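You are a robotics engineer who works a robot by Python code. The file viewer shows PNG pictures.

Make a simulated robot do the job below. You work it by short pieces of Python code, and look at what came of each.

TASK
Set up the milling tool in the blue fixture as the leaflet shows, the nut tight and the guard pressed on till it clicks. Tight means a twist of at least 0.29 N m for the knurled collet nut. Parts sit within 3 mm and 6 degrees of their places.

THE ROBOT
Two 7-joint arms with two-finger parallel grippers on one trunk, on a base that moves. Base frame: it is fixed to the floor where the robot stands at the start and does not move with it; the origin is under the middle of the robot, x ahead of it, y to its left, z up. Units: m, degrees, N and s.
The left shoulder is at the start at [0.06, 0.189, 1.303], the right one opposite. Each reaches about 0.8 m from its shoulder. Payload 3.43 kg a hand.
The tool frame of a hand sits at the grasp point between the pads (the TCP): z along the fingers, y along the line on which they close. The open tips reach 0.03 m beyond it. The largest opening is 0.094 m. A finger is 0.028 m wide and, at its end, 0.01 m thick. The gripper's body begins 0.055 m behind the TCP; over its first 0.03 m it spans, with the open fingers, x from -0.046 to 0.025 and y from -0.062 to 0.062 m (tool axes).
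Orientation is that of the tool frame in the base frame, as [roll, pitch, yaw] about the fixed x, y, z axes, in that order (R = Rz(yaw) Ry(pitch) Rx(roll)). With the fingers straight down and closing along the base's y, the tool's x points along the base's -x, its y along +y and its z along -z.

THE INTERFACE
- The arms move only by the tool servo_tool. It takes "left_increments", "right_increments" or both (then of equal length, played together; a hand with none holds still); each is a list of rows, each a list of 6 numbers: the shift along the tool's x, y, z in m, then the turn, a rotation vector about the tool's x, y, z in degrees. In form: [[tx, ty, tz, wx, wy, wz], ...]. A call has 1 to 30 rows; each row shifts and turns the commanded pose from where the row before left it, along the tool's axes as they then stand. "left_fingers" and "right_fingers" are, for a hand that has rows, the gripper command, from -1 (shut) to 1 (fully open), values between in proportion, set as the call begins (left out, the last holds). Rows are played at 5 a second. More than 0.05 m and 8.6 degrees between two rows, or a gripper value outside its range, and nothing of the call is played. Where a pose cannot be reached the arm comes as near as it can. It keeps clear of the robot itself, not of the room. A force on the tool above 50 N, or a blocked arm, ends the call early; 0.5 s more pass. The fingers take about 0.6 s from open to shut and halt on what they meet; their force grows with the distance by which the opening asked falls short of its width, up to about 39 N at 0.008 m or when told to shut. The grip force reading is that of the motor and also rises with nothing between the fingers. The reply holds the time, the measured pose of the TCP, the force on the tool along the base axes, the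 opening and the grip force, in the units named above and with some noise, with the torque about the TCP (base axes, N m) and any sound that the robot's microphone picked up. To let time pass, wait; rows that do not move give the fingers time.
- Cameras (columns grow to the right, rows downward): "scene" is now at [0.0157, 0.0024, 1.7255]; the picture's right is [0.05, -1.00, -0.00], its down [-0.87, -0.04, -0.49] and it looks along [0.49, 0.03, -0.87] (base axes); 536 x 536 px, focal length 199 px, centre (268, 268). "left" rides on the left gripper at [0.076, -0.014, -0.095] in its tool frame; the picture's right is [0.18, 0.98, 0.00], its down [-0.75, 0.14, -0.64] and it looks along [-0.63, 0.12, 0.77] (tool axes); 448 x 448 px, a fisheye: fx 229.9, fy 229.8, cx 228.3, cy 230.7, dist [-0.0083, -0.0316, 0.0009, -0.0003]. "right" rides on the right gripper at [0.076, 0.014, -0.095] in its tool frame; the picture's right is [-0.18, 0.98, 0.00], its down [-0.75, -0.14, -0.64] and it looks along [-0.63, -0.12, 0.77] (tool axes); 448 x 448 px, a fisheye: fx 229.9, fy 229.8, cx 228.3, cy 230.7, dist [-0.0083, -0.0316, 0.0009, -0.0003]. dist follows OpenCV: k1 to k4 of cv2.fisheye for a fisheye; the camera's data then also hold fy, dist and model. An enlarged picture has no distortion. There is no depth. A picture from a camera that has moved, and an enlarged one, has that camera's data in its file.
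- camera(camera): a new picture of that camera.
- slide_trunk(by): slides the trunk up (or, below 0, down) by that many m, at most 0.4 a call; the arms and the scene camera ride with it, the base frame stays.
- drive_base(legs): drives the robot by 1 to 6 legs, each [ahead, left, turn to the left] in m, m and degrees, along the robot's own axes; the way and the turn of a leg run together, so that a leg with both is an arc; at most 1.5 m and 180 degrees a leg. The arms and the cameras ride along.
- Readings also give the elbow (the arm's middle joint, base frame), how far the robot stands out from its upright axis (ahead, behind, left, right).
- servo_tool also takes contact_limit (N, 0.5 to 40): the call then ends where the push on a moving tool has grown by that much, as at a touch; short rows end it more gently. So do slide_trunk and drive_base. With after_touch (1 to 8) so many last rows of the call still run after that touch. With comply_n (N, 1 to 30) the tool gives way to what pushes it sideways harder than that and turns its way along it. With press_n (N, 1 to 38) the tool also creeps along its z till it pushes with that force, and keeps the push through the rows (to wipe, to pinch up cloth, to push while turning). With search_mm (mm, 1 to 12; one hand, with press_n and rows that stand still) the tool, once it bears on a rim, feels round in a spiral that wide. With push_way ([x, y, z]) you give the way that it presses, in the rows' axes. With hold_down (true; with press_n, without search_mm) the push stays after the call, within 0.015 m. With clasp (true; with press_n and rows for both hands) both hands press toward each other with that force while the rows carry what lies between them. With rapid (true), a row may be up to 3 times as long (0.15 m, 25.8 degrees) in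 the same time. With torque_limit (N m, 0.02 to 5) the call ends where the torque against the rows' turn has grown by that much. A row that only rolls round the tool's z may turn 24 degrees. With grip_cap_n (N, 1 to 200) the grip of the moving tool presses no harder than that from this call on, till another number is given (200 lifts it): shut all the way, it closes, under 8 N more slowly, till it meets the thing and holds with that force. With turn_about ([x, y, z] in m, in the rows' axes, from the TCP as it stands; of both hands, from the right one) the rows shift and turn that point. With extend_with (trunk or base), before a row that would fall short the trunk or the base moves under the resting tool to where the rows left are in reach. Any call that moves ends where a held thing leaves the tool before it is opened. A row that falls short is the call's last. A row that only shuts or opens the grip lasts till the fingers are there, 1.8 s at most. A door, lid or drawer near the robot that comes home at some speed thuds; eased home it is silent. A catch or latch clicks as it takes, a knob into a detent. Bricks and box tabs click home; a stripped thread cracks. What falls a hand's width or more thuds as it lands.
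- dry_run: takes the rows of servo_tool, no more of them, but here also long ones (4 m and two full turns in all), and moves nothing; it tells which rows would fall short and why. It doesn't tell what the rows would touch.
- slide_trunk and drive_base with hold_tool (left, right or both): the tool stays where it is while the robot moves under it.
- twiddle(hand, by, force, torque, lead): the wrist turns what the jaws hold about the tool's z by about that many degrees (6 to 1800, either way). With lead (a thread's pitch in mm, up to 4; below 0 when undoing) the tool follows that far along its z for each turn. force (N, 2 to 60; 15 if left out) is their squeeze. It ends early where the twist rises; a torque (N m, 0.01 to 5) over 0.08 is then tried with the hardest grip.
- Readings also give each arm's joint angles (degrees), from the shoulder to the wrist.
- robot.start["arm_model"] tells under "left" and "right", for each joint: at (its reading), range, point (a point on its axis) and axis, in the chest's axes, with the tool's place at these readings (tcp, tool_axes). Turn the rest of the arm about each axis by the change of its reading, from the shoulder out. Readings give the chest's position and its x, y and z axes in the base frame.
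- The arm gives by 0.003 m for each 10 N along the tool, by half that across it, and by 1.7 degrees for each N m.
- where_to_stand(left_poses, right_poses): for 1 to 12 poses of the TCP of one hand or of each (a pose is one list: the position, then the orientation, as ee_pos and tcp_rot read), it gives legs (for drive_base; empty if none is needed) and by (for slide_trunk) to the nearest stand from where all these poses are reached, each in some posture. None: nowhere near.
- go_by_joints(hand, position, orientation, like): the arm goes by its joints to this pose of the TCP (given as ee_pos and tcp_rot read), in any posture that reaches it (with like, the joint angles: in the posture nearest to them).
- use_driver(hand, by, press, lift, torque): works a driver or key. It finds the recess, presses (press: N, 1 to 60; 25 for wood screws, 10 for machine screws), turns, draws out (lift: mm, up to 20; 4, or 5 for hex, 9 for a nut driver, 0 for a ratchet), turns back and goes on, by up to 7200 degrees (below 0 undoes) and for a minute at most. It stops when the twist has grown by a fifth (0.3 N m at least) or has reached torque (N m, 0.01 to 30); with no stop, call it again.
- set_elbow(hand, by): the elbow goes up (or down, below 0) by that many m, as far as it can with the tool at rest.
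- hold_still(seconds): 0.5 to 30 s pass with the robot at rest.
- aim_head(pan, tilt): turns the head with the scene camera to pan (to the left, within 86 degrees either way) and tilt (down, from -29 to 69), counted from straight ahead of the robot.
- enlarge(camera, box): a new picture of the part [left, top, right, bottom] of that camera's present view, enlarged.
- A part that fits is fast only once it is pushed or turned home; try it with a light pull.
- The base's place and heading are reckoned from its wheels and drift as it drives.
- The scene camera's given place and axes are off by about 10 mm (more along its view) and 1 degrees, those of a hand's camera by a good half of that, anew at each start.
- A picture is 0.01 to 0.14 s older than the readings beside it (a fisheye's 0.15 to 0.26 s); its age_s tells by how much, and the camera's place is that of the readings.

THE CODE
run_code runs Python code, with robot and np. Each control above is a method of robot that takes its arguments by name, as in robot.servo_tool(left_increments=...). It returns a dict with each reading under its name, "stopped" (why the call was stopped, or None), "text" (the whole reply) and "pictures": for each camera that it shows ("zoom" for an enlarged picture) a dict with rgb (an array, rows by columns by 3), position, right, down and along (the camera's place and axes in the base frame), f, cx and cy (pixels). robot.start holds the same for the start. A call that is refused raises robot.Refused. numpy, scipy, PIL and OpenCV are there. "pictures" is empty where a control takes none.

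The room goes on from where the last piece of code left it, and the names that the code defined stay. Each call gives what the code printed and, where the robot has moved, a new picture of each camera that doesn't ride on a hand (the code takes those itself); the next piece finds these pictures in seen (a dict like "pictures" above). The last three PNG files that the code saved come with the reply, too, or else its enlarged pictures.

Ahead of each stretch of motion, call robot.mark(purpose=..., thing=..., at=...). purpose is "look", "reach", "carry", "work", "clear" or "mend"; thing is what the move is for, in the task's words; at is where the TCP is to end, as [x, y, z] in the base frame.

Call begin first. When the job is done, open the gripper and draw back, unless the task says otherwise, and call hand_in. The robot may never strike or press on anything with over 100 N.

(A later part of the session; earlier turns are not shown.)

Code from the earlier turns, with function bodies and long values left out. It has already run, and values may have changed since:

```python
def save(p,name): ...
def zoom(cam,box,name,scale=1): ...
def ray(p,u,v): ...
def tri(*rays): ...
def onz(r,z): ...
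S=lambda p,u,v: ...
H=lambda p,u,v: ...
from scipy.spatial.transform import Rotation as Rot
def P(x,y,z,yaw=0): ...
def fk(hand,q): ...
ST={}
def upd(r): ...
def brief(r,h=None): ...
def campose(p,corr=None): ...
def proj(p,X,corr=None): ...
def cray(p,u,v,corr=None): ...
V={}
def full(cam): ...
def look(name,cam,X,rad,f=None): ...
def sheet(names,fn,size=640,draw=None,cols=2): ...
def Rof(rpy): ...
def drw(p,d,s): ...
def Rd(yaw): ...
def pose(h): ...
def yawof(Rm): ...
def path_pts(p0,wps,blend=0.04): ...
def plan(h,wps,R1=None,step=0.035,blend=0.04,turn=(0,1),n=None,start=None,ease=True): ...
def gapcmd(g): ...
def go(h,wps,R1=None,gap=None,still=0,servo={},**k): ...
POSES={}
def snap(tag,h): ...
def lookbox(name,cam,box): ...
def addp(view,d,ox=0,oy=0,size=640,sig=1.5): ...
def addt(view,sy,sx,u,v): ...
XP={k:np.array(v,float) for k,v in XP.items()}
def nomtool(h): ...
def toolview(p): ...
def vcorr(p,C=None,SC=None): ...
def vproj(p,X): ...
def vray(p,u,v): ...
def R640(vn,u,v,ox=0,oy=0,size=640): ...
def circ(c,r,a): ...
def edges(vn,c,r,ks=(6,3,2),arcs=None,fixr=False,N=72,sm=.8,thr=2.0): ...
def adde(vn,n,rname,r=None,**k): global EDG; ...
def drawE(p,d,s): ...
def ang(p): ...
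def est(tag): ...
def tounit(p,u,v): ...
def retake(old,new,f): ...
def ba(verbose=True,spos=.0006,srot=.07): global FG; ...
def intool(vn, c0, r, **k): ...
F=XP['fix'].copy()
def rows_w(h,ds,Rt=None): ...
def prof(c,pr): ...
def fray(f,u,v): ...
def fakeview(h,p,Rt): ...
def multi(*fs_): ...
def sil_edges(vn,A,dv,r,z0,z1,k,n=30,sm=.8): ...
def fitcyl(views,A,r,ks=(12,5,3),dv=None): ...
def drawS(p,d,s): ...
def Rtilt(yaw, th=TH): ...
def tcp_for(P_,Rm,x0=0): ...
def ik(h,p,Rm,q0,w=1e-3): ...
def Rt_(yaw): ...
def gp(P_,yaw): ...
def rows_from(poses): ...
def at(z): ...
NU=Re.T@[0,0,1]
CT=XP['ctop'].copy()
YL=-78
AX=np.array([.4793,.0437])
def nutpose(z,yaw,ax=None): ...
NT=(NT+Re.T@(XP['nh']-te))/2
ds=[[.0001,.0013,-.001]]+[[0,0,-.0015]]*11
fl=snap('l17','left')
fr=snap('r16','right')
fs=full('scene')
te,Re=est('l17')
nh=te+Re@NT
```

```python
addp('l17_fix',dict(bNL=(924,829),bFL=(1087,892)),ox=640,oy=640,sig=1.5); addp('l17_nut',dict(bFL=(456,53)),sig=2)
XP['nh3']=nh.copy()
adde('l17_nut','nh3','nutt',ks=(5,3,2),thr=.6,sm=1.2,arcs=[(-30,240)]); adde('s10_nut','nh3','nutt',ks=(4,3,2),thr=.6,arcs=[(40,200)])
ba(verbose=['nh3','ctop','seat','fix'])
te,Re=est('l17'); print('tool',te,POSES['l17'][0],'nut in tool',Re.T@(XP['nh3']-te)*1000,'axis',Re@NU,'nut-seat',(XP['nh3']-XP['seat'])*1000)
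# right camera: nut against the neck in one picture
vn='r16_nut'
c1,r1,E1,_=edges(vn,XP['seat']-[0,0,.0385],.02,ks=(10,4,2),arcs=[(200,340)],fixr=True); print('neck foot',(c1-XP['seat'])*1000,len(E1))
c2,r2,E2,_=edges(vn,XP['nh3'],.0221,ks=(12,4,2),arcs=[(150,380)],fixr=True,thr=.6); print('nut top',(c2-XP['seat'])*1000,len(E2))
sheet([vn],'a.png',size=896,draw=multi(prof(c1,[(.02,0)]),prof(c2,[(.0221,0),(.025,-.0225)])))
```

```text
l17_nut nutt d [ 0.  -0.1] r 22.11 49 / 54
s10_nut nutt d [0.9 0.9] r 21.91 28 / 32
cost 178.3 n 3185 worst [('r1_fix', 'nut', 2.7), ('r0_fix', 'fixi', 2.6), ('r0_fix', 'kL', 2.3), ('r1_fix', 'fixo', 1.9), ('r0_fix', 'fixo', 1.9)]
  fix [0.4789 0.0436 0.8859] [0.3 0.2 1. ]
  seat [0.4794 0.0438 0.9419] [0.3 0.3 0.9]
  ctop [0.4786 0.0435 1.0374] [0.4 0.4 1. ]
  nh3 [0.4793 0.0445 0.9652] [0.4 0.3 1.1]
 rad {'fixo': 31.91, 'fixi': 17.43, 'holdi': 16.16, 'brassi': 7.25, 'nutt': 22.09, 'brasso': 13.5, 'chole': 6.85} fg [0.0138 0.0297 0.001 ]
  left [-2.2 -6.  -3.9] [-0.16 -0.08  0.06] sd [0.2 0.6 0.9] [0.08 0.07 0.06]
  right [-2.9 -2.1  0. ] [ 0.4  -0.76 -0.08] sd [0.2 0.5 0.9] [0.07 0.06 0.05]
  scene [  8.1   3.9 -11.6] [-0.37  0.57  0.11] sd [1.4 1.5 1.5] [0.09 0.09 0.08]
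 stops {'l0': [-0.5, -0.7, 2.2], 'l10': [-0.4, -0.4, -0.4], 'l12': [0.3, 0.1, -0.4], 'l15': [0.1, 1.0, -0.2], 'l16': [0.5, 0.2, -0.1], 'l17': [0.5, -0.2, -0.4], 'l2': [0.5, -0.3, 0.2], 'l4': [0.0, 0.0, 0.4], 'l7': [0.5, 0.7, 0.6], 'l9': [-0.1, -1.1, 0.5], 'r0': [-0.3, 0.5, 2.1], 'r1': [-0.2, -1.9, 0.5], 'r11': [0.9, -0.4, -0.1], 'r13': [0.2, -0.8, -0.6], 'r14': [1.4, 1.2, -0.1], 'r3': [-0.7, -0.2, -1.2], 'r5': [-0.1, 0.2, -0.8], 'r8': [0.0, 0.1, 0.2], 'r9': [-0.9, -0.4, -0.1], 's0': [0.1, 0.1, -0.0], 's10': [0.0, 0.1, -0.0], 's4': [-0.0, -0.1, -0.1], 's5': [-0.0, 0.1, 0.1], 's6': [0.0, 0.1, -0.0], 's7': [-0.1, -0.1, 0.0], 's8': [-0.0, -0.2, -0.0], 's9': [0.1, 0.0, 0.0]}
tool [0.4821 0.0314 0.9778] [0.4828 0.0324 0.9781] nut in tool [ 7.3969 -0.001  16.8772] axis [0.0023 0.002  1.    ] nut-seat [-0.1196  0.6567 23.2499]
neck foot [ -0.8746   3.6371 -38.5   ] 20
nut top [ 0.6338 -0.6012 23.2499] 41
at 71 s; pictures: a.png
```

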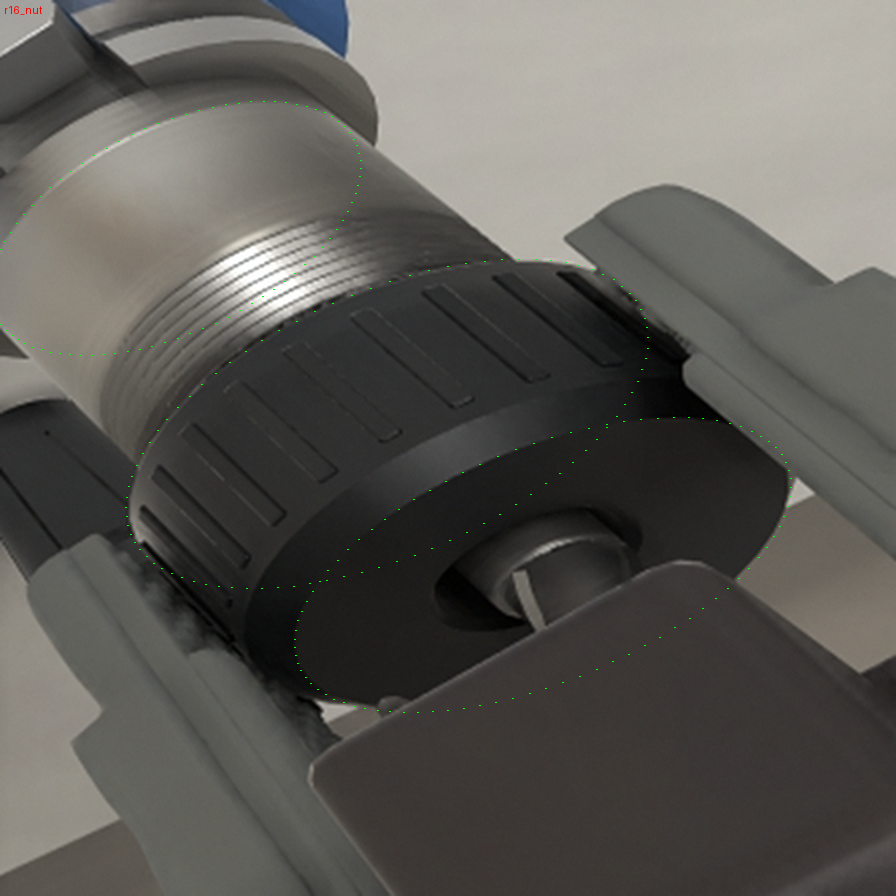

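```python
NT=Re.T@(XP['nh3']-te); UP=Re.T@np.array([0,0,1.]); YAW=float(YL)
def ramp(total,vmax=8.3):
    for N in range(2,31):
        v=np.minimum(1,np.minimum((np.arange(N)+1)/2.,(N-np.arange(N))/2.)); a=v/v.sum()*total
        if np.abs(a).max()<=vmax: return a
    return np.full(30,total/30)
def swing_rows(angles,shift=None,nsh=2):
    rows=[[0,0,0]+[float(x) for x in UP*a] for a in angles]
    if shift is not None:
        Rm=np.eye(3)
        for i in range(nsh):
            rows[i][:3]=[float(x) for x in Rm.T@shift/nsh]; Rm=Rm@Rot.from_rotvec(np.radians(rows[i][3:])).as_matrix()
    return rows
def nutstate(tag=None):
    p,Rm=pose('left'); n=p+Rm@NT; u=Rm@UP; a=Rm@np.array([0,1.,0])
    f=full('left'); tc,Rc=campose(f,np.zeros(6)); tn,Rn=nomtool('left'); R2=Rc@Rn.T; n2=tc-R2@tn+R2@NT
    print('   nut top by reading',((n-[AX[0],AX[1],0])*1000).round(1),'by cam pose',((n2-[AX[0],AX[1],0])*1000).round(1),'lean',np.degrees(u[:2]).round(2),'yaw',round(float(np.degrees(np.arctan2(-a[0],a[1]))),1),'q',ST['left_joint angles'])
    return (n+n2)/2
sh=Re.T@np.r_[(XP['seat']-XP['nh3'])[:2]-[.0001,0],0]
robot.mark(purpose='work',thing='knurled collet nut',at=nutpose(.964,-176)[0].tolist())
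rows=swing_rows(np.r_[0,ramp(-98)],sh,1)+[[0]*6]*2
r=brief(robot.servo_tool(left_increments=rows,turn_about=NT.tolist(),press_n=5,push_way=(-UP).tolist(),torque_limit=.3),'left'); nutstate()
fl=snap('l18','left'); fr=snap('r17','right'); fs=full('scene')
look('l18_nut','left',[CT[0],CT[1],.96],.04,fl); look('r17_nut','right',[CT[0],CT[1],.945],.04,fr); look('s11_nut','scene',[CT[0],CT[1],.94],.07,fs)
sheet(['l18_nut','r17_nut','s11_nut'],'a.png')
```

```text
t 74.6 stopped: None
  left [0.4665, 0.0436, 0.97] [179.9, -23.2, 3.5] F [0.0, 0.5, 5.0] T [-0.05, -0.02, -0.02] gap 0.049 38.9
  > left joints allow a turn about the tool's z of: [170.0, -240.0]
   nut top by reading [  0.6   0.7 957.4] by cam pose [ -1.2   0.7 958. ] lean [-0.43  0.29] yaw -176.5 q [-30.6, 21.1, 67.9, 81.7, -128.1, 16.2, -18.9]
at 75 s; pictures: scene, a.png
```

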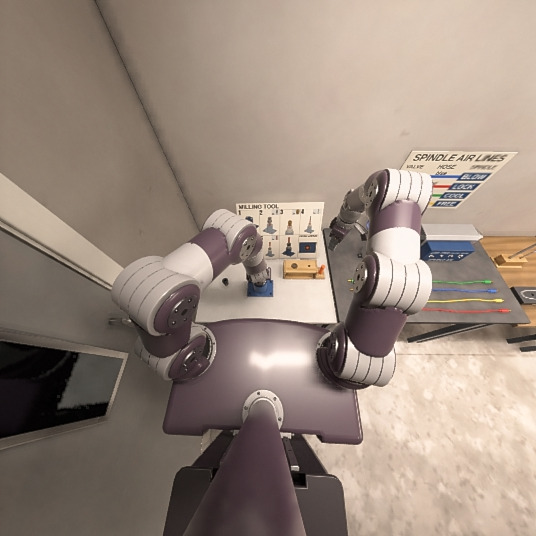

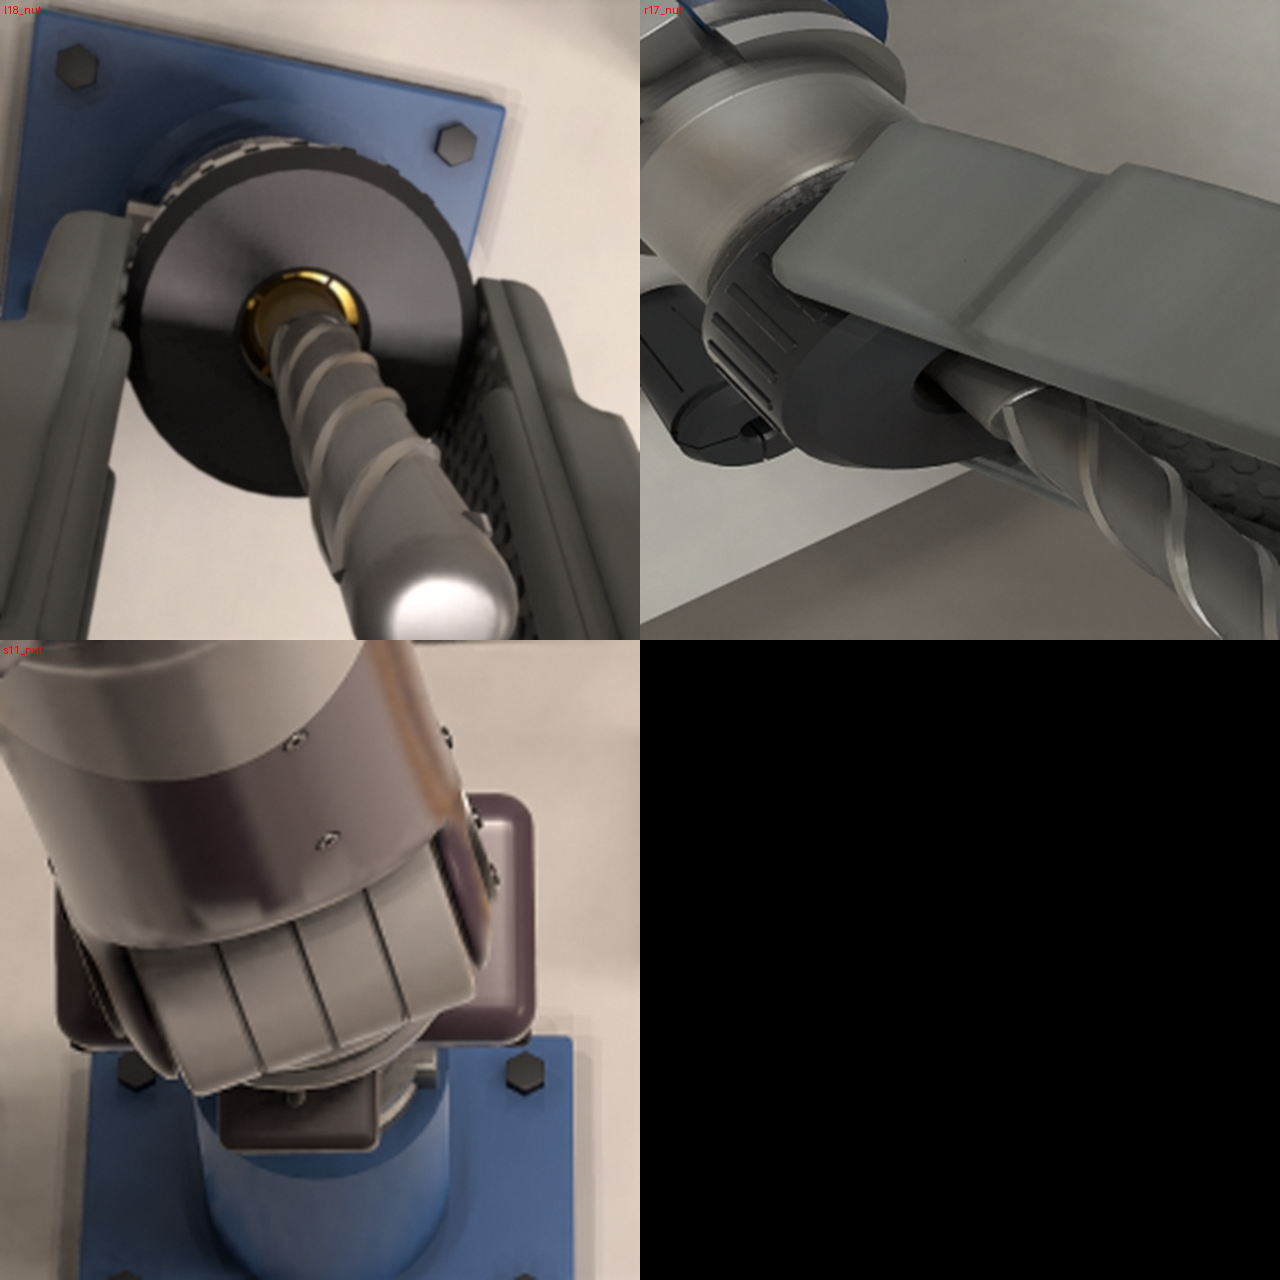

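```python
def arc_poses(angles,p=None,Rm=None):
    if p is None: p,Rm=pose('left')
    c=p+Rm@NT; out=[(p,Rm)]
    for a in np.cumsum(angles):
        R2=Rm@Rot.from_rotvec(np.radians(a)*UP).as_matrix(); out.append((c-R2@NT,R2))
    return out
print(robot.dry_run(left_increments=rows_from(arc_poses([8.3]*30)))['text'])
print(robot.dry_run(left_increments=rows_from(arc_poses([16.3]*15+[-16.3]*15)))['text'])
addp('l18_nut',dict(bFL=(78,66),bFR=(456,145)),sig=2)
te,Re=est('l18'); XP['nh4']=te+Re@NT
adde('l18_nut','nh4','nutt',ks=(5,3,2),thr=.6,sm=1.2,arcs=[(-130,140)])
ba(verbose=['nh4','seat'])
te,Re=est('l18'); print('nut in tool',Re.T@(XP['nh4']-te)*1000,NT*1000,'up',Re.T@[0,0,1],UP)
```

```text
every row is in reach
every row is in reach
l18_nut nutt d [ 0.  -0.1] r 22.17 49 / 54
cost 180.7 n 3244 worst [('r1_fix', 'nut', 2.7), ('r0_fix', 'fixi', 2.6), ('r0_fix', 'kL', 2.3), ('r0_fix', 'fixo', 1.9), ('r1_fix', 'fixo', 1.9)]
  seat [0.4794 0.0439 0.9417] [0.3 0.3 0.9]
  nh4 [0.4786 0.0437 0.9583] [0.4 0.4 1.1]
 rad {'fixo': 31.91, 'fixi': 17.43, 'holdi': 16.16, 'brassi': 7.25, 'nutt': 22.1, 'brasso': 13.5, 'chole': 6.85} fg [0.0138 0.0299 0.001 ]
  left [-2.3 -6.1 -3.8] [-0.15 -0.06  0.07] sd [0.2 0.6 0.9] [0.07 0.07 0.06]
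  right [-2.9 -2.3  0.1] [ 0.4  -0.75 -0.07] sd [0.2 0.5 0.8] [0.07 0.06 0.05]
  scene [  8.2   3.9 -11.5] [-0.37  0.55  0.11] sd [1.4 1.5 1.5] [0.09 0.09 0.08]
 stops {'l0': [-0.4, -0.7, 2.2], 'l10': [-0.3, -0.5, -0.4], 'l12': [0.3, 0.0, -0.5], 'l15': [0.1, 1.0, -0.1], 'l16': [0.5, 0.2, -0.1], 'l17': [0.4, -0.2, -0.4], 'l18': [0.7, -0.1, -0.0], 'l2': [0.5, -0.3, 0.1], 'l4': [0.1, 0.0, 0.3], 'l7': [0.6, 0.6, 0.6], 'l9': [-0.1, -1.1, 0.4], 'r0': [-0.2, 0.4, 2.1], 'r1': [-0.2, -1.9, 0.6], 'r11': [1.0, -0.4, -0.1], 'r13': [0.2, -0.8, -0.6], 'r14': [1.5, 1.2, -0.1], 'r3': [-0.6, -0.3, -1.2], 'r5': [-0.0, 0.3, -0.7], 'r8': [0.1, 0.1, 0.2], 'r9': [-0.8, -0.4, -0.1], 's0': [0.1, 0.1, -0.0], 's10': [0.0, 0.1, -0.0], 's4': [-0.0, -0.1, -0.1], 's5': [-0.0, 0.1, 0.1], 's6': [0.0, 0.1, -0.0], 's7': [-0.1, -0.1, 0.0], 's8': [-0.0, -0.2, -0.0], 's9': [0.1, 0.0, 0.0]}
nut in tool [ 7.6987  0.028  16.7222] [ 7.3969 -0.001  16.8772] up [ 0.392   0.0013 -0.92  ] [ 0.3873 -0.0039 -0.9219]
at 75 s; pictures: scene
```

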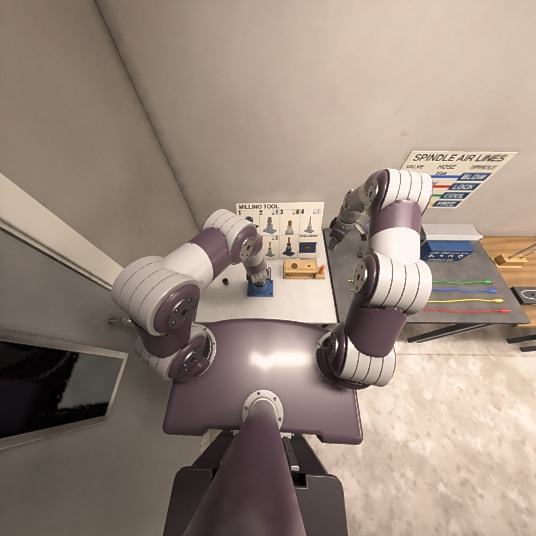

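```python
UP=np.array([np.sin(np.radians(22.95)),-.0005,-np.cos(np.radians(22.95))]); UP/=np.linalg.norm(UP); NT=np.array([.00755,0,.0168])
def back(total=235):
    robot.mark(purpose='work',thing='knurled collet nut',at=arc_poses([total])[-1][0].tolist())
    a=np.r_[.6,np.ones(27),.6];a=a/a.sum()*total
    rows=swing_rows(np.r_[0,a])
    r=brief(robot.servo_tool(left_increments=rows,turn_about=NT.tolist(),left_fingers=gapcmd(.063),contact_limit=10),'left'); return nutstate()
n=back()
fl=snap('l19','left'); fr=snap('r18','right'); fs=full('scene')
look('l19_nut','left',[CT[0],CT[1],.96],.04,fl); look('r18_nut','right',[CT[0],CT[1],.965],.06,fr); look('s12_nut','scene',[CT[0],CT[1],.94],.07,fs)
sheet(['l19_nut','r18_nut','s12_nut'],'a.png')
```

```text
t 81.9 stopped: None
  left [0.4872, 0.055, 0.9682] [179.4, -23.0, -120.9] F [-0.1, -0.5, -0.4] T [-0.03, -0.01, 0.01] gap 0.0629 0.0
  > left joints allow a turn about the tool's z of: [210.0, -140.0]
   nut top by reading [  0.8  -0.2 955.7] by cam pose [ -0.3   1.4 955.7] lean [ 0.52 -0.26] yaw 58.9 q [-9.2, 51.5, 25.5, 85.4, 40.5, 33.7, 30.9]
at 82 s; pictures: scene, a.png
```

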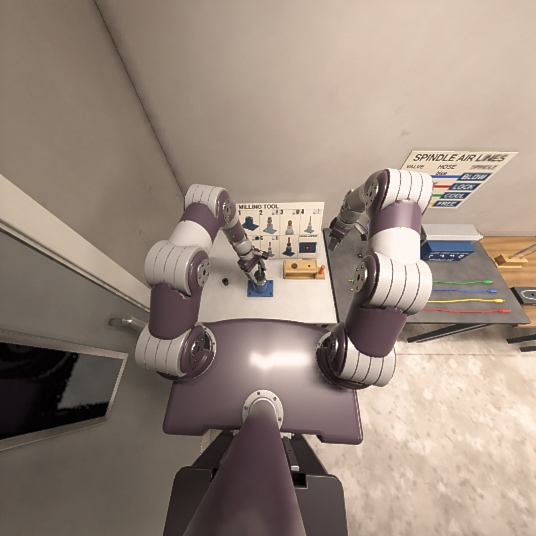

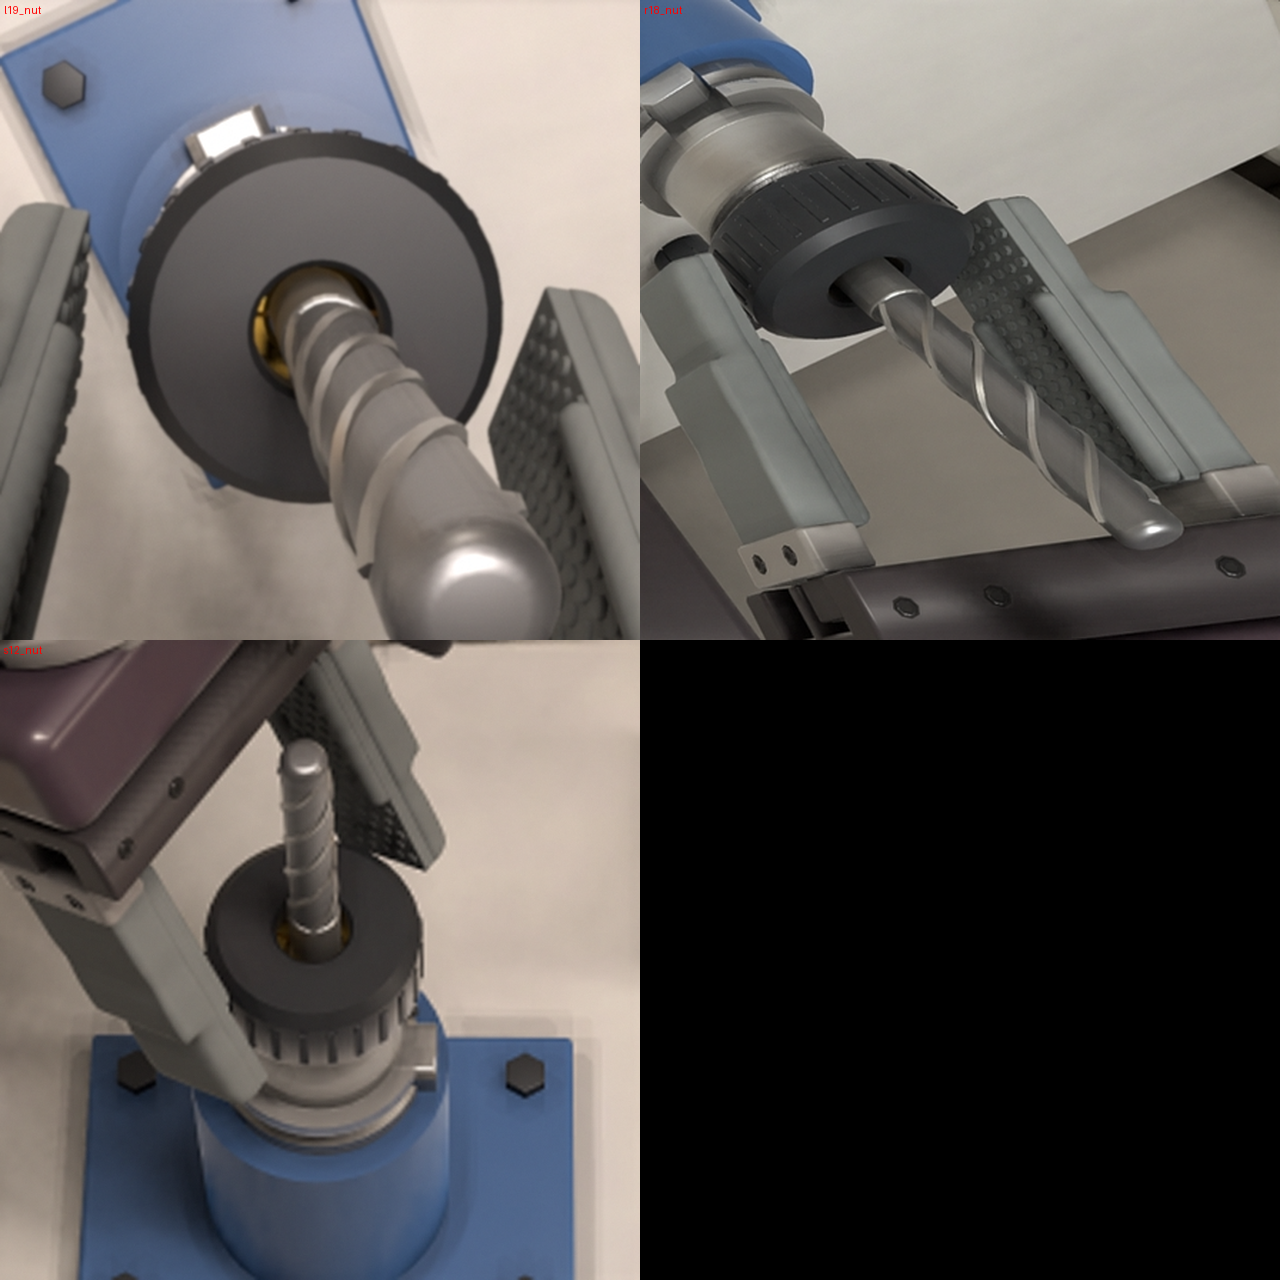

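```python
def nut_in_tool(vn):
    q=toolview(V[vn]); q['stop']='none'; t,Rc=campose(q)
    # frame with the nut's axis as z
    Rz=Rot.from_rotvec(np.cross([0,0,1],UP)/np.linalg.norm(np.cross([0,0,1],UP))*np.arccos(UP[2])).as_matrix()
    q2=dict(q); q2['position']=Rz.T@q['position']; 
    for k in('right','down','along'): q2[k]=Rz.T@np.array(q[k])
    V['_t']=q2; t=Rz.T@t
    c0=Rz.T@(NT+UP*.0015); c,r_,E,N=edges('_t',c0,.0221,ks=(7,3,2),thr=.6,sm=1.2); cc=Rz@(t+(c-t)*.0221/r_)
    d=cc-NT; h=d@UP; lat=d-UP*h; print(vn,'nut above NT',round(h*1000,2),'lateral (tool)',(lat*1000).round(2),len(E)); return cc,lat,h
cc,lat,h=nut_in_tool('l19_nut')
c,r_,E,N=edges('s12_nut',[AX[0],AX[1],.958],.0221,ks=(4,3,2),thr=.6); print('scene',(c[:2]-AX)*1000,r_,len(E))
c,r_,E,N=edges('r18_nut',[AX[0],AX[1],.958],.0221,ks=(6,3,2),thr=.6); print('right',(c[:2]-AX)*1000,r_,len(E))
```

```text
l19_nut nut above NT 6.71 lateral (tool) [ 1.3  -0.69  0.55] 23
scene [ 0.1159 -0.4047] 0.022005815701115032 55
right [ 0.8414 -2.5694] 0.02188076157585859 62
at 82 s; pictures: none, as the robot has not moved
```

```python
def nut_in_tool(vn,show=True):
    q=toolview(V[vn]); q['stop']='none'; t,Rc=campose(q)
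    Rz=Rot.from_rotvec(np.cross([0,0,1],UP)/np.linalg.norm(np.cross([0,0,1],UP))*np.arccos(UP[2])).as_matrix()
    q2=dict(q); q2['position']=Rz.T@q['position']; q2['name']='_t'
    for k in('right','down','along'): q2[k]=Rz.T@np.array(q[k])
    V['_t']=q2; t=Rz.T@t; best=None
    for dx in(-1.5,0,1.5):
        for dy in(-1.5,0,1.5):
            c0=Rz.T@(NT+UP*.0015)+np.array([dx,dy,0])*.001
            try: c,r_,E,N=edges('_t',c0,.0221,ks=(5,3,2),thr=.6,sm=1.2)
            except Exception: continue
            if abs(r_-.0221)<.0009 and(best is None or len(E)>len(best[2])): best=(c,r_,E)
    c,r_,E=best; cc=Rz@(t+(c-t)*.0221/r_)
    d=cc-NT; h=d@UP; lat=d-UP*h; print(vn,'nut above NT',round(h*1000,2),'lateral (tool)',(lat*1000).round(2),len(E))
    if show: sheet(['_t'],'a.png',draw=prof(c,[(r_,0)]))
    return cc,lat,h
cc,lat,h=nut_in_tool('l19_nut')
print(pose('left')[1]@lat*1000)
```

```text
l19_nut nut above NT 1.98 lateral (tool) [ 1.39 -0.07  0.59] 60
[-0.7158 -1.3289  0.0006]
at 82 s; pictures: a.png
```

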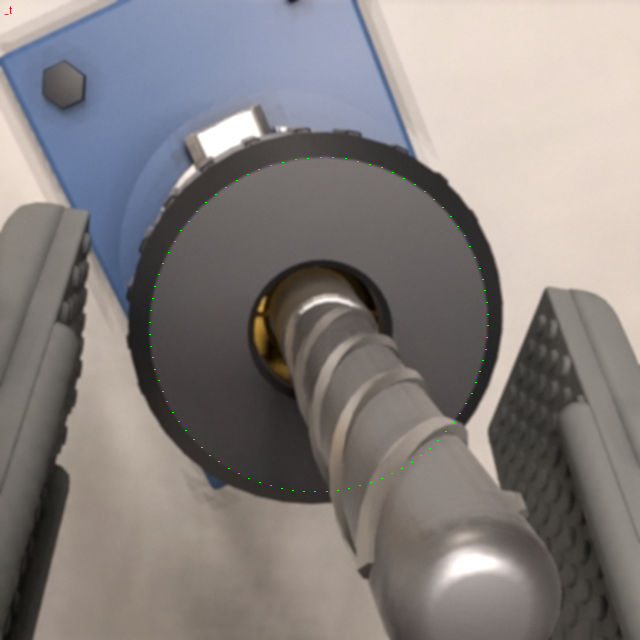

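```python
def setaxis(cc):
    global NT,UP
    NT=cc.copy(); p,Rm=pose('left'); f=full('left'); tc,Rc=campose(f,np.zeros(6)); R2=Rc@nomtool('left')[1].T
    u=(Rm.T@[0,0,1.]+R2.T@[0,0,1.])/2; print('up measured',u,'was',UP); UP=(u+UP)/np.linalg.norm(u+UP)
def fwd(total=235,tq=.15,cap=18,N=29):
    robot.mark(purpose='work',thing='knurled collet nut',at=arc_poses([-total])[-1][0].tolist())
    r=brief(robot.servo_tool(left_increments=[[0]*6],left_fingers=-1,grip_cap_n=cap),'left'); n0=nutstate()
    a=np.r_[.6,np.ones(N-2),.6];a=a/a.sum()*-total
    r=brief(robot.servo_tool(left_increments=swing_rows(np.r_[a,0]),turn_about=NT.tolist(),press_n=3,push_way=(-UP).tolist(),torque_limit=tq),'left'); n1=nutstate()
    print('descent mm',round((n0[2]-n1[2])*1000,2))
setaxis(cc); fwd()
fl=snap('l20','left'); fr=snap('r19','right')
look('l20_nut','left',[CT[0],CT[1],.96],.04,fl); look('r19_nut','right',[CT[0],CT[1],.945],.04,fr)
cc,lat,h=nut_in_tool('l20_nut',False)
sheet(['l20_nut','r19_nut'],'a.png')
```

```text
up measured [ 0.3906  0.0089 -0.9205] was [ 0.3899 -0.0005 -0.9208]
t 83.1 stopped: None
  left [0.4867, 0.055, 0.9678] [179.7, -22.9, -121.2] F [-0.5, -3.0, 0.1] T [-0.02, 0.04, 0.01] gap 0.0483 15.9
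  > left joints allow a turn about the tool's z of: [210.0, -140.0]
   nut top by reading [ -0.4  -1.5 957.2] by cam pose [ -1.7  -1.4 957.3] lean [-0.01 -0.08] yaw 58.7 q [-9.2, 51.4, 25.7, 85.5, 40.7, 33.4, 30.6]
t 89.6 stopped: None
  left [0.4651, 0.0435, 0.9653] [179.9, -23.2, 4.0] F [2.8, 2.9, 2.0] T [0.02, -0.17, 0.08] gap 0.0482 15.8
  > left joints allow a turn about the tool's z of: [180.0, -240.0]
   nut top by reading [  0.8   0.9 954.8] by cam pose [ -0.8  -1.  957. ] lean [-0.22 -0.16] yaw -176.0 q [-30.9, 19.9, 71.1, 79.1, -125.9, 16.0, -20.5]
descent mm 1.35
l20_nut nut above NT 0.98 lateral (tool) [-0.42  0.07 -0.18] 57
at 90 s; pictures: scene, a.png
```

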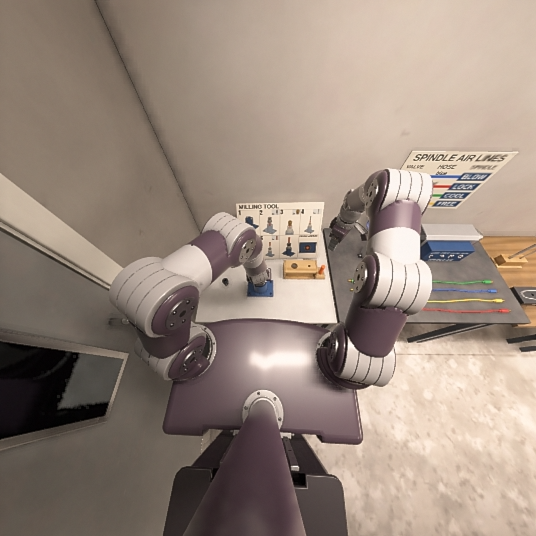

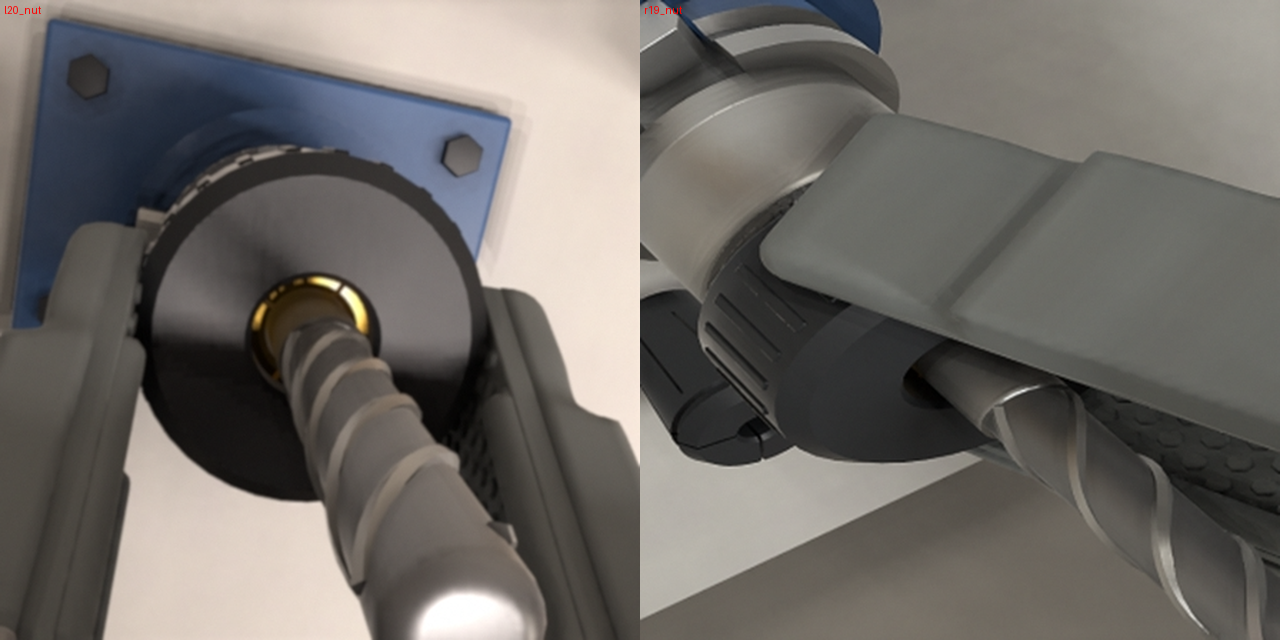

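```python
def nut_z(vn,z0=.957,arcs=[(20,200)]):
    # height of the nut's top over the neck's foot, from one picture of the right camera
    p=V[vn]; t=campose(p)[0]; w=np.r_[AX-t[:2]]; D=np.linalg.norm(w); w/=D
    c1,_,E1,_=edges(vn,[AX[0],AX[1],.9022],.02,ks=(8,4,2),arcs=[(215,340)],fixr=True)
    best=None
    for dz in(-.002,0,.002):
        c2,_,E2,_=edges(vn,[c1[0],c1[1],z0+dz],.0221,ks=(6,3,2),arcs=arcs,fixr=True,thr=.6)
        if best is None or len(E2)>len(best[1]): best=(c2,E2)
    c2,E2=best
    z1=c1[2]+((c1[:2]-AX)@w)*(t[2]-c1[2])/D; z2=c2[2]+((c2[:2]-AX)@w)*(t[2]-c2[2])/D
    print(vn,'nut top',round((z2-z1+.9022)*1000,2),len(E1),len(E2),round(z1,4)); return z2-z1+.9022
for vn in('r17_nut','r18_nut','r19_nut'): nut_z(vn,arcs=[(-70,110)])
setaxis(cc); back()
fl=snap('l21','left'); fr=snap('r20','right')
look('l21_nut','left',[CT[0],CT[1],.96],.04,fl); look('r20_nut','right',[CT[0],CT[1],.945],.04,fr)
cc,lat,h=nut_in_tool('l21_nut',False); nut_z('r20_nut',arcs=[(-70,110)])
sheet(['l21_nut','r20_nut'],'a.png')
```

```text
r17_nut nut top 958.41 8 26 0.9009
r18_nut nut top 953.46 23 29 0.9051
r19_nut nut top 957.27 10 27 0.9008
up measured [ 0.3932  0.0025 -0.9194] was [ 0.3902  0.0042 -0.9207]
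t 97.3 stopped: None
  left [0.4857, 0.0571, 0.9645] [179.3, -23.0, -120.7] F [-0.2, -0.9, 0.9] T [0.01, -0.01, -0.01] gap 0.0632 0.0
  > left joints allow a turn about the tool's z of: [210.0, -140.0]
   nut top by reading [ -1.2   1.  954.9] by cam pose [ -2.6   0.5 956.8] lean [ 0.36 -0.29] yaw 59.0 q [-9.2, 50.6, 28.0, 83.6, 40.1, 33.8, 31.7]
l21_nut nut above NT 1.27 lateral (tool) [ 0.13 -1.24  0.05] 60
r20_nut nut top 957.26 16 28 0.9002
at 97 s; pictures: scene, a.png
```

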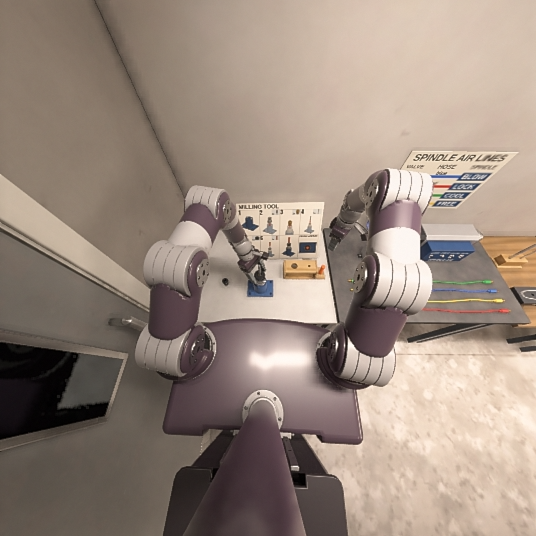

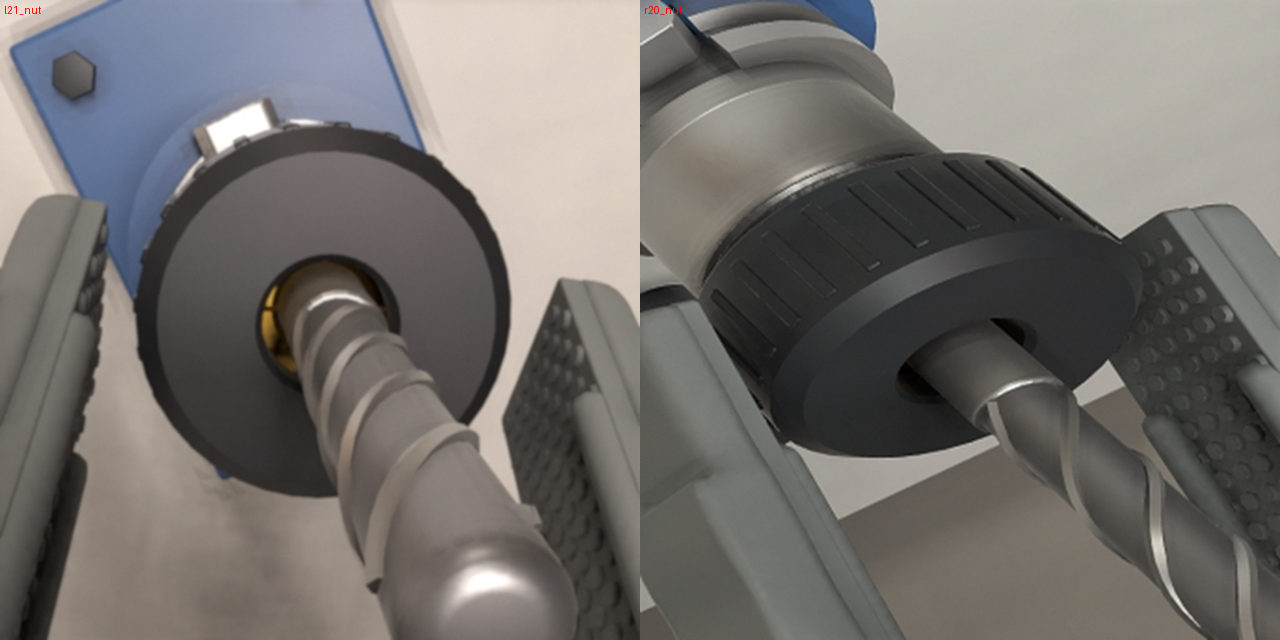

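```python
NT0=np.array([.00755,0,.0168])+UP*.002+np.array([.001,0,.0004]); NT0[1]=0
def fwd(cc,total=235,tq=.15,cap=18,N=29):
    global NT
    sh=cc-NT0; NT=NT0.copy()
    robot.mark(purpose='work',thing='knurled collet nut',at=arc_poses([-total])[-1][0].tolist())
    r=brief(robot.servo_tool(left_increments=[[float(x) for x in sh]+[0,0,0]]+[[0]*6]*4,left_fingers=-1,grip_cap_n=cap),'left'); n0=nutstate()
    a=np.r_[.6,np.ones(N-2),.6];a=a/a.sum()*-total
    r=brief(robot.servo_tool(left_increments=swing_rows(np.r_[a,0]),turn_about=NT.tolist(),press_n=2,push_way=(-UP).tolist(),torque_limit=tq),'left'); n1=nutstate()
    print('descent mm',round((n0[2]-n1[2])*1000,2)); return r
def check(i):
    fl=snap('l%d'%i,'left'); fr=snap('r%d'%i,'right')
    look('l%d_nut'%i,'left',[CT[0],CT[1],.96],.04,fl); look('r%d_nut'%i,'right',[CT[0],CT[1],.945],.04,fr)
    o=nut_in_tool('l%d_nut'%i,False); nut_z('r%d_nut'%i,z0=ZN,arcs=[(-70,110)]); sheet(['l%d_nut'%i,'r%d_nut'%i],'a.png'); return o[0]
ZN=.956
setaxis(cc); r=fwd(cc); cc=check(22)
```

```text
up measured [ 0.3897  0.0124 -0.9208] was [ 0.3917  0.0033 -0.9201]
t 98.4 stopped: None
  left [0.4858, 0.0556, 0.9669] [179.6, -23.1, -121.1] F [-0.5, -1.7, 0.7] T [-0.04, -0.09, -0.06] gap 0.0492 16.3
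  > left joints allow a turn about the tool's z of: [210.0, -140.0]
   nut top by reading [ -1.1  -0.6 956.4] by cam pose [ -1.   -0.8 957.2] lean [-0.02  0.13] yaw 58.7 q [-9.3, 50.4, 28.0, 83.6, 40.2, 34.1, 31.3]
t 105.0 stopped: None
  left [0.466, 0.0425, 0.9658] [179.9, -23.2, 4.1] F [1.7, 5.0, 2.4] T [0.12, -0.1, 0.09] gap 0.0486 19.6
  > left joints allow a turn about the tool's z of: [180.0, -230.0]
   nut top by reading [  1.3  -0.2 955.4] by cam pose [  0.6  -1.5 955. ] lean [-0.17 -0.37] yaw -175.9 q [-31.0, 19.3, 72.4, 77.7, -124.2, 15.7, -22.0]
descent mm 1.64
l22_nut nut above NT 0.36 lateral (tool) [-0.61  0.02 -0.26] 59
r22_nut nut top 955.66 8 17 0.9006
at 105 s; pictures: scene, a.png
```

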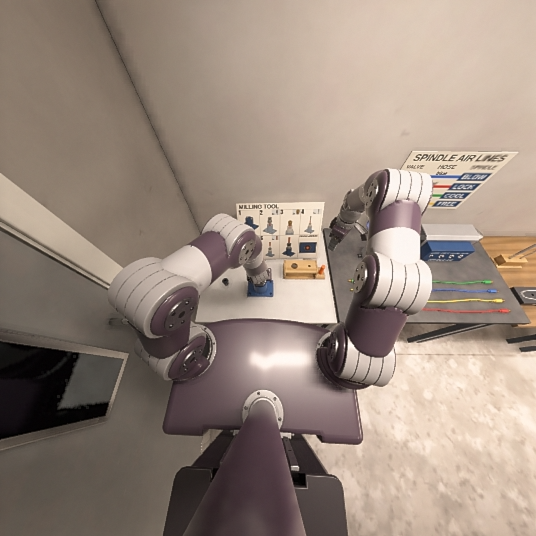

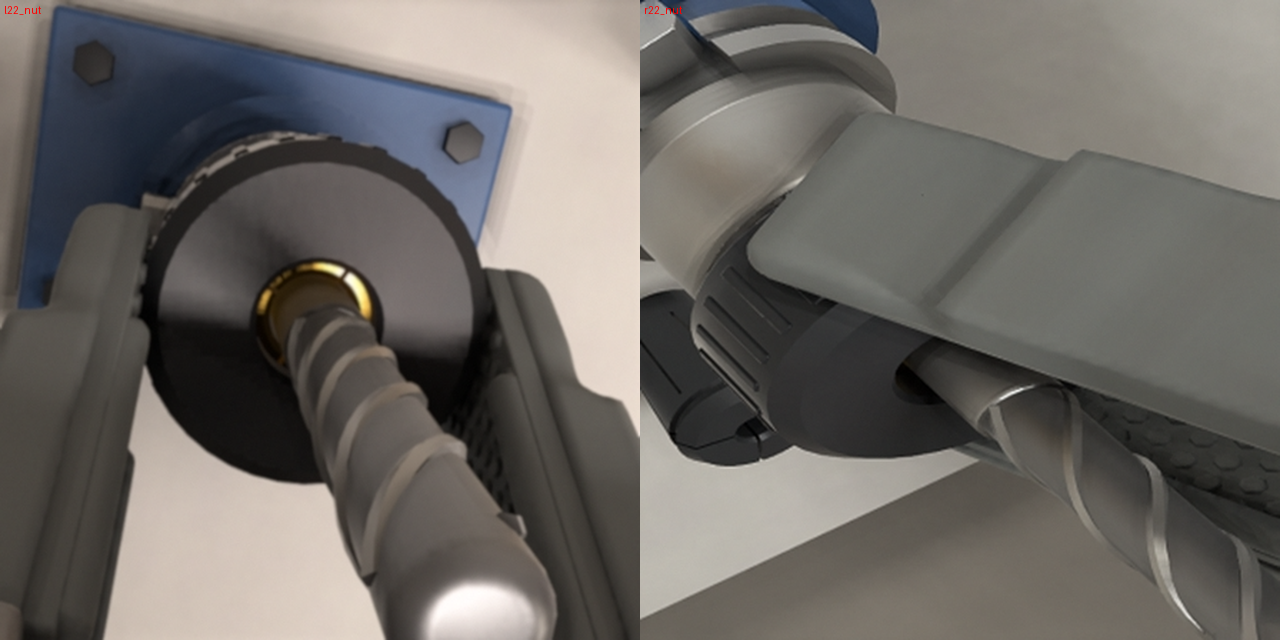

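```python
ZN=.9555
setaxis(cc); back(); cc=check(23)
assert abs((cc-NT0)).max()<.004
setaxis(cc); r=fwd(cc); ZN=.9545; cc=check(24)
```

```text
up measured [ 0.3944  0.0032 -0.9189] was [ 0.3907  0.0079 -0.9205]
t 113.2 stopped: None
  left [0.4869, 0.0557, 0.9641] [179.6, -23.3, -121.4] F [-0.3, -0.1, -0.3] T [0.0, -0.03, 0.02] gap 0.0626 0.0
  > left joints allow a turn about the tool's z of: [210.0, -140.0]
   nut top by reading [  0.2   0.1 954. ] by cam pose [ -1.6  -0.7 955.4] lean [0.14 0.13] yaw 58.4 q [-9.3, 50.3, 29.1, 82.5, 40.2, 34.3, 31.1]
l23_nut nut above NT 1.03 lateral (tool) [-0.79 -0.15 -0.34] 63
r23_nut nut top 956.27 16 27 0.9004
up measured [ 0.3951  0.0063 -0.9186] was [ 0.3926  0.0055 -0.9197]
t 114.4 stopped: None
  left [0.4862, 0.0554, 0.9666] [179.6, -23.1, -120.9] F [-0.1, 1.7, 1.9] T [-0.04, -0.16, 0.0] gap 0.0495 15.7
  > left joints allow a turn about the tool's z of: [210.0, -140.0]
   nut top by reading [ -0.7  -0.8 956.1] by cam pose [ -0.8  -0.2 956.3] lean [-0.02 -0.09] yaw 58.9 q [-9.3, 50.0, 29.0, 82.8, 40.0, 34.2, 31.6]
t 120.6 stopped: None
  left [0.4654, 0.0421, 0.9636] [179.6, -23.6, 4.1] F [0.2, 3.6, 2.7] T [0.04, -0.1, 0.07] gap 0.0492 15.5
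  > left joints allow a turn about the tool's z of: [180.0, -230.0]
   nut top by reading [  0.8  -0.7 953.3] by cam pose [  0.6   0.5 953.6] lean [-0.41 -0.  ] yaw -176.1 q [-31.0, 18.3, 74.4, 76.3, -124.1, 15.8, -22.1]
descent mm 2.82
l24_nut nut above NT 0.26 lateral (tool) [-0.31 -0.   -0.13] 58
r24_nut nut top 952.04 11 26 0.9032
at 121 s; pictures: scene, a.png
```

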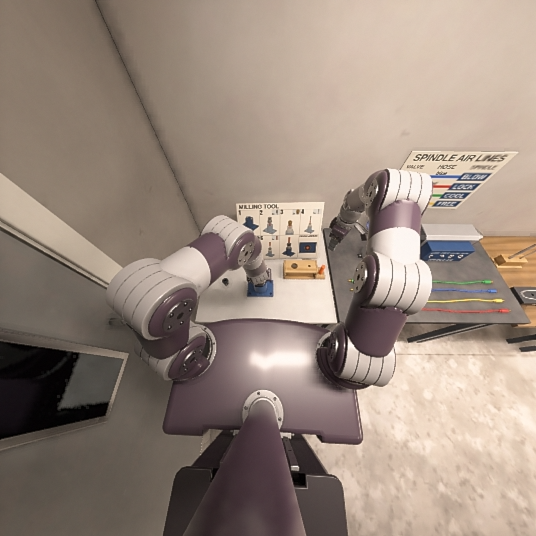

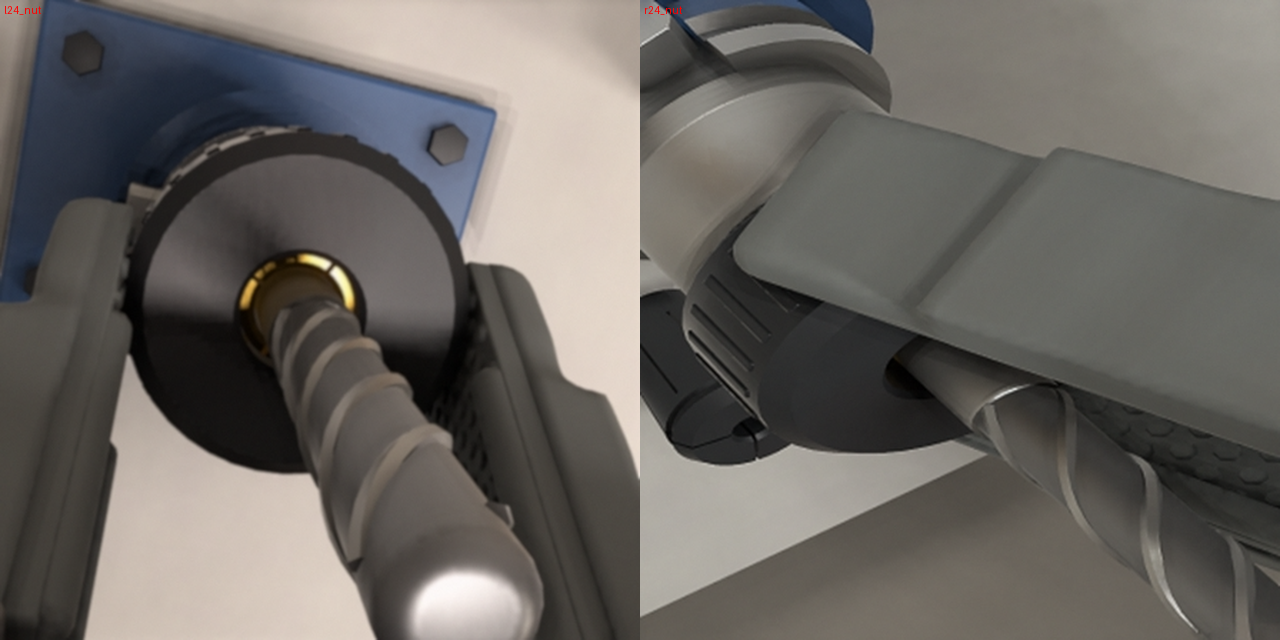

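```python
ZN=.955
setaxis(cc); back(); cc=check(25)
assert abs((cc-NT0)).max()<.004
setaxis(cc); r=fwd(cc); ZN=.954; cc=check(26)
```

```text
up measured [ 0.3996  0.0061 -0.9166] was [ 0.3938  0.0059 -0.9192]
t 128.0 stopped: None
  left [0.4859, 0.0566, 0.9639] [179.9, -23.4, -120.9] F [-0.2, 0.5, 1.1] T [0.0, 0.01, 0.02] gap 0.0634 0.1
  > left joints allow a turn about the tool's z of: [210.0, -140.0]
   nut top by reading [ -0.8   0.6 953.8] by cam pose [ -1.1   0.5 953.6] lean [-0.2   0.15] yaw 59.1 q [-9.0, 49.6, 30.7, 81.6, 40.6, 34.4, 31.0]
l25_nut nut above NT 1.24 lateral (tool) [ 0.31 -1.16  0.13] 62
r25_nut nut top 955.3 16 29 0.9002
up measured [ 0.3975  0.0032 -0.9176] was [ 0.3967  0.006  -0.9179]
t 129.2 stopped: None
  left [0.4867, 0.0546, 0.9663] [179.8, -23.5, -121.4] F [-1.5, -0.7, 1.6] T [-0.14, -0.06, -0.01] gap 0.05 15.7
  > left joints allow a turn about the tool's z of: [210.0, -140.0]
   nut top by reading [ -0.3  -1.6 955.9] by cam pose [ -0.9  -0.8 956.3] lean [-0.02  0.13] yaw 58.5 q [-9.1, 49.6, 30.4, 81.6, 40.2, 34.8, 31.1]
t 135.4 stopped: None
  left [0.4662, 0.0432, 0.9644] [179.6, -23.5, 4.0] F [1.7, 3.0, 2.1] T [0.04, -0.13, 0.05] gap 0.05 14.8
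  > left joints allow a turn about the tool's z of: [180.0, -230.0]
   nut top by reading [  1.6   0.4 954. ] by cam pose [  0.   -1.6 955.5] lean [-0.11  0.1 ] yaw -176.2 q [-30.8, 17.5, 75.8, 75.2, -123.1, 15.4, -23.6]
descent mm 1.34
l26_nut nut above NT -0.62 lateral (tool) [-0.76  0.03 -0.33] 57
r26_nut nut top 951.13 12 26 0.903
at 135 s; pictures: scene, a.png
```

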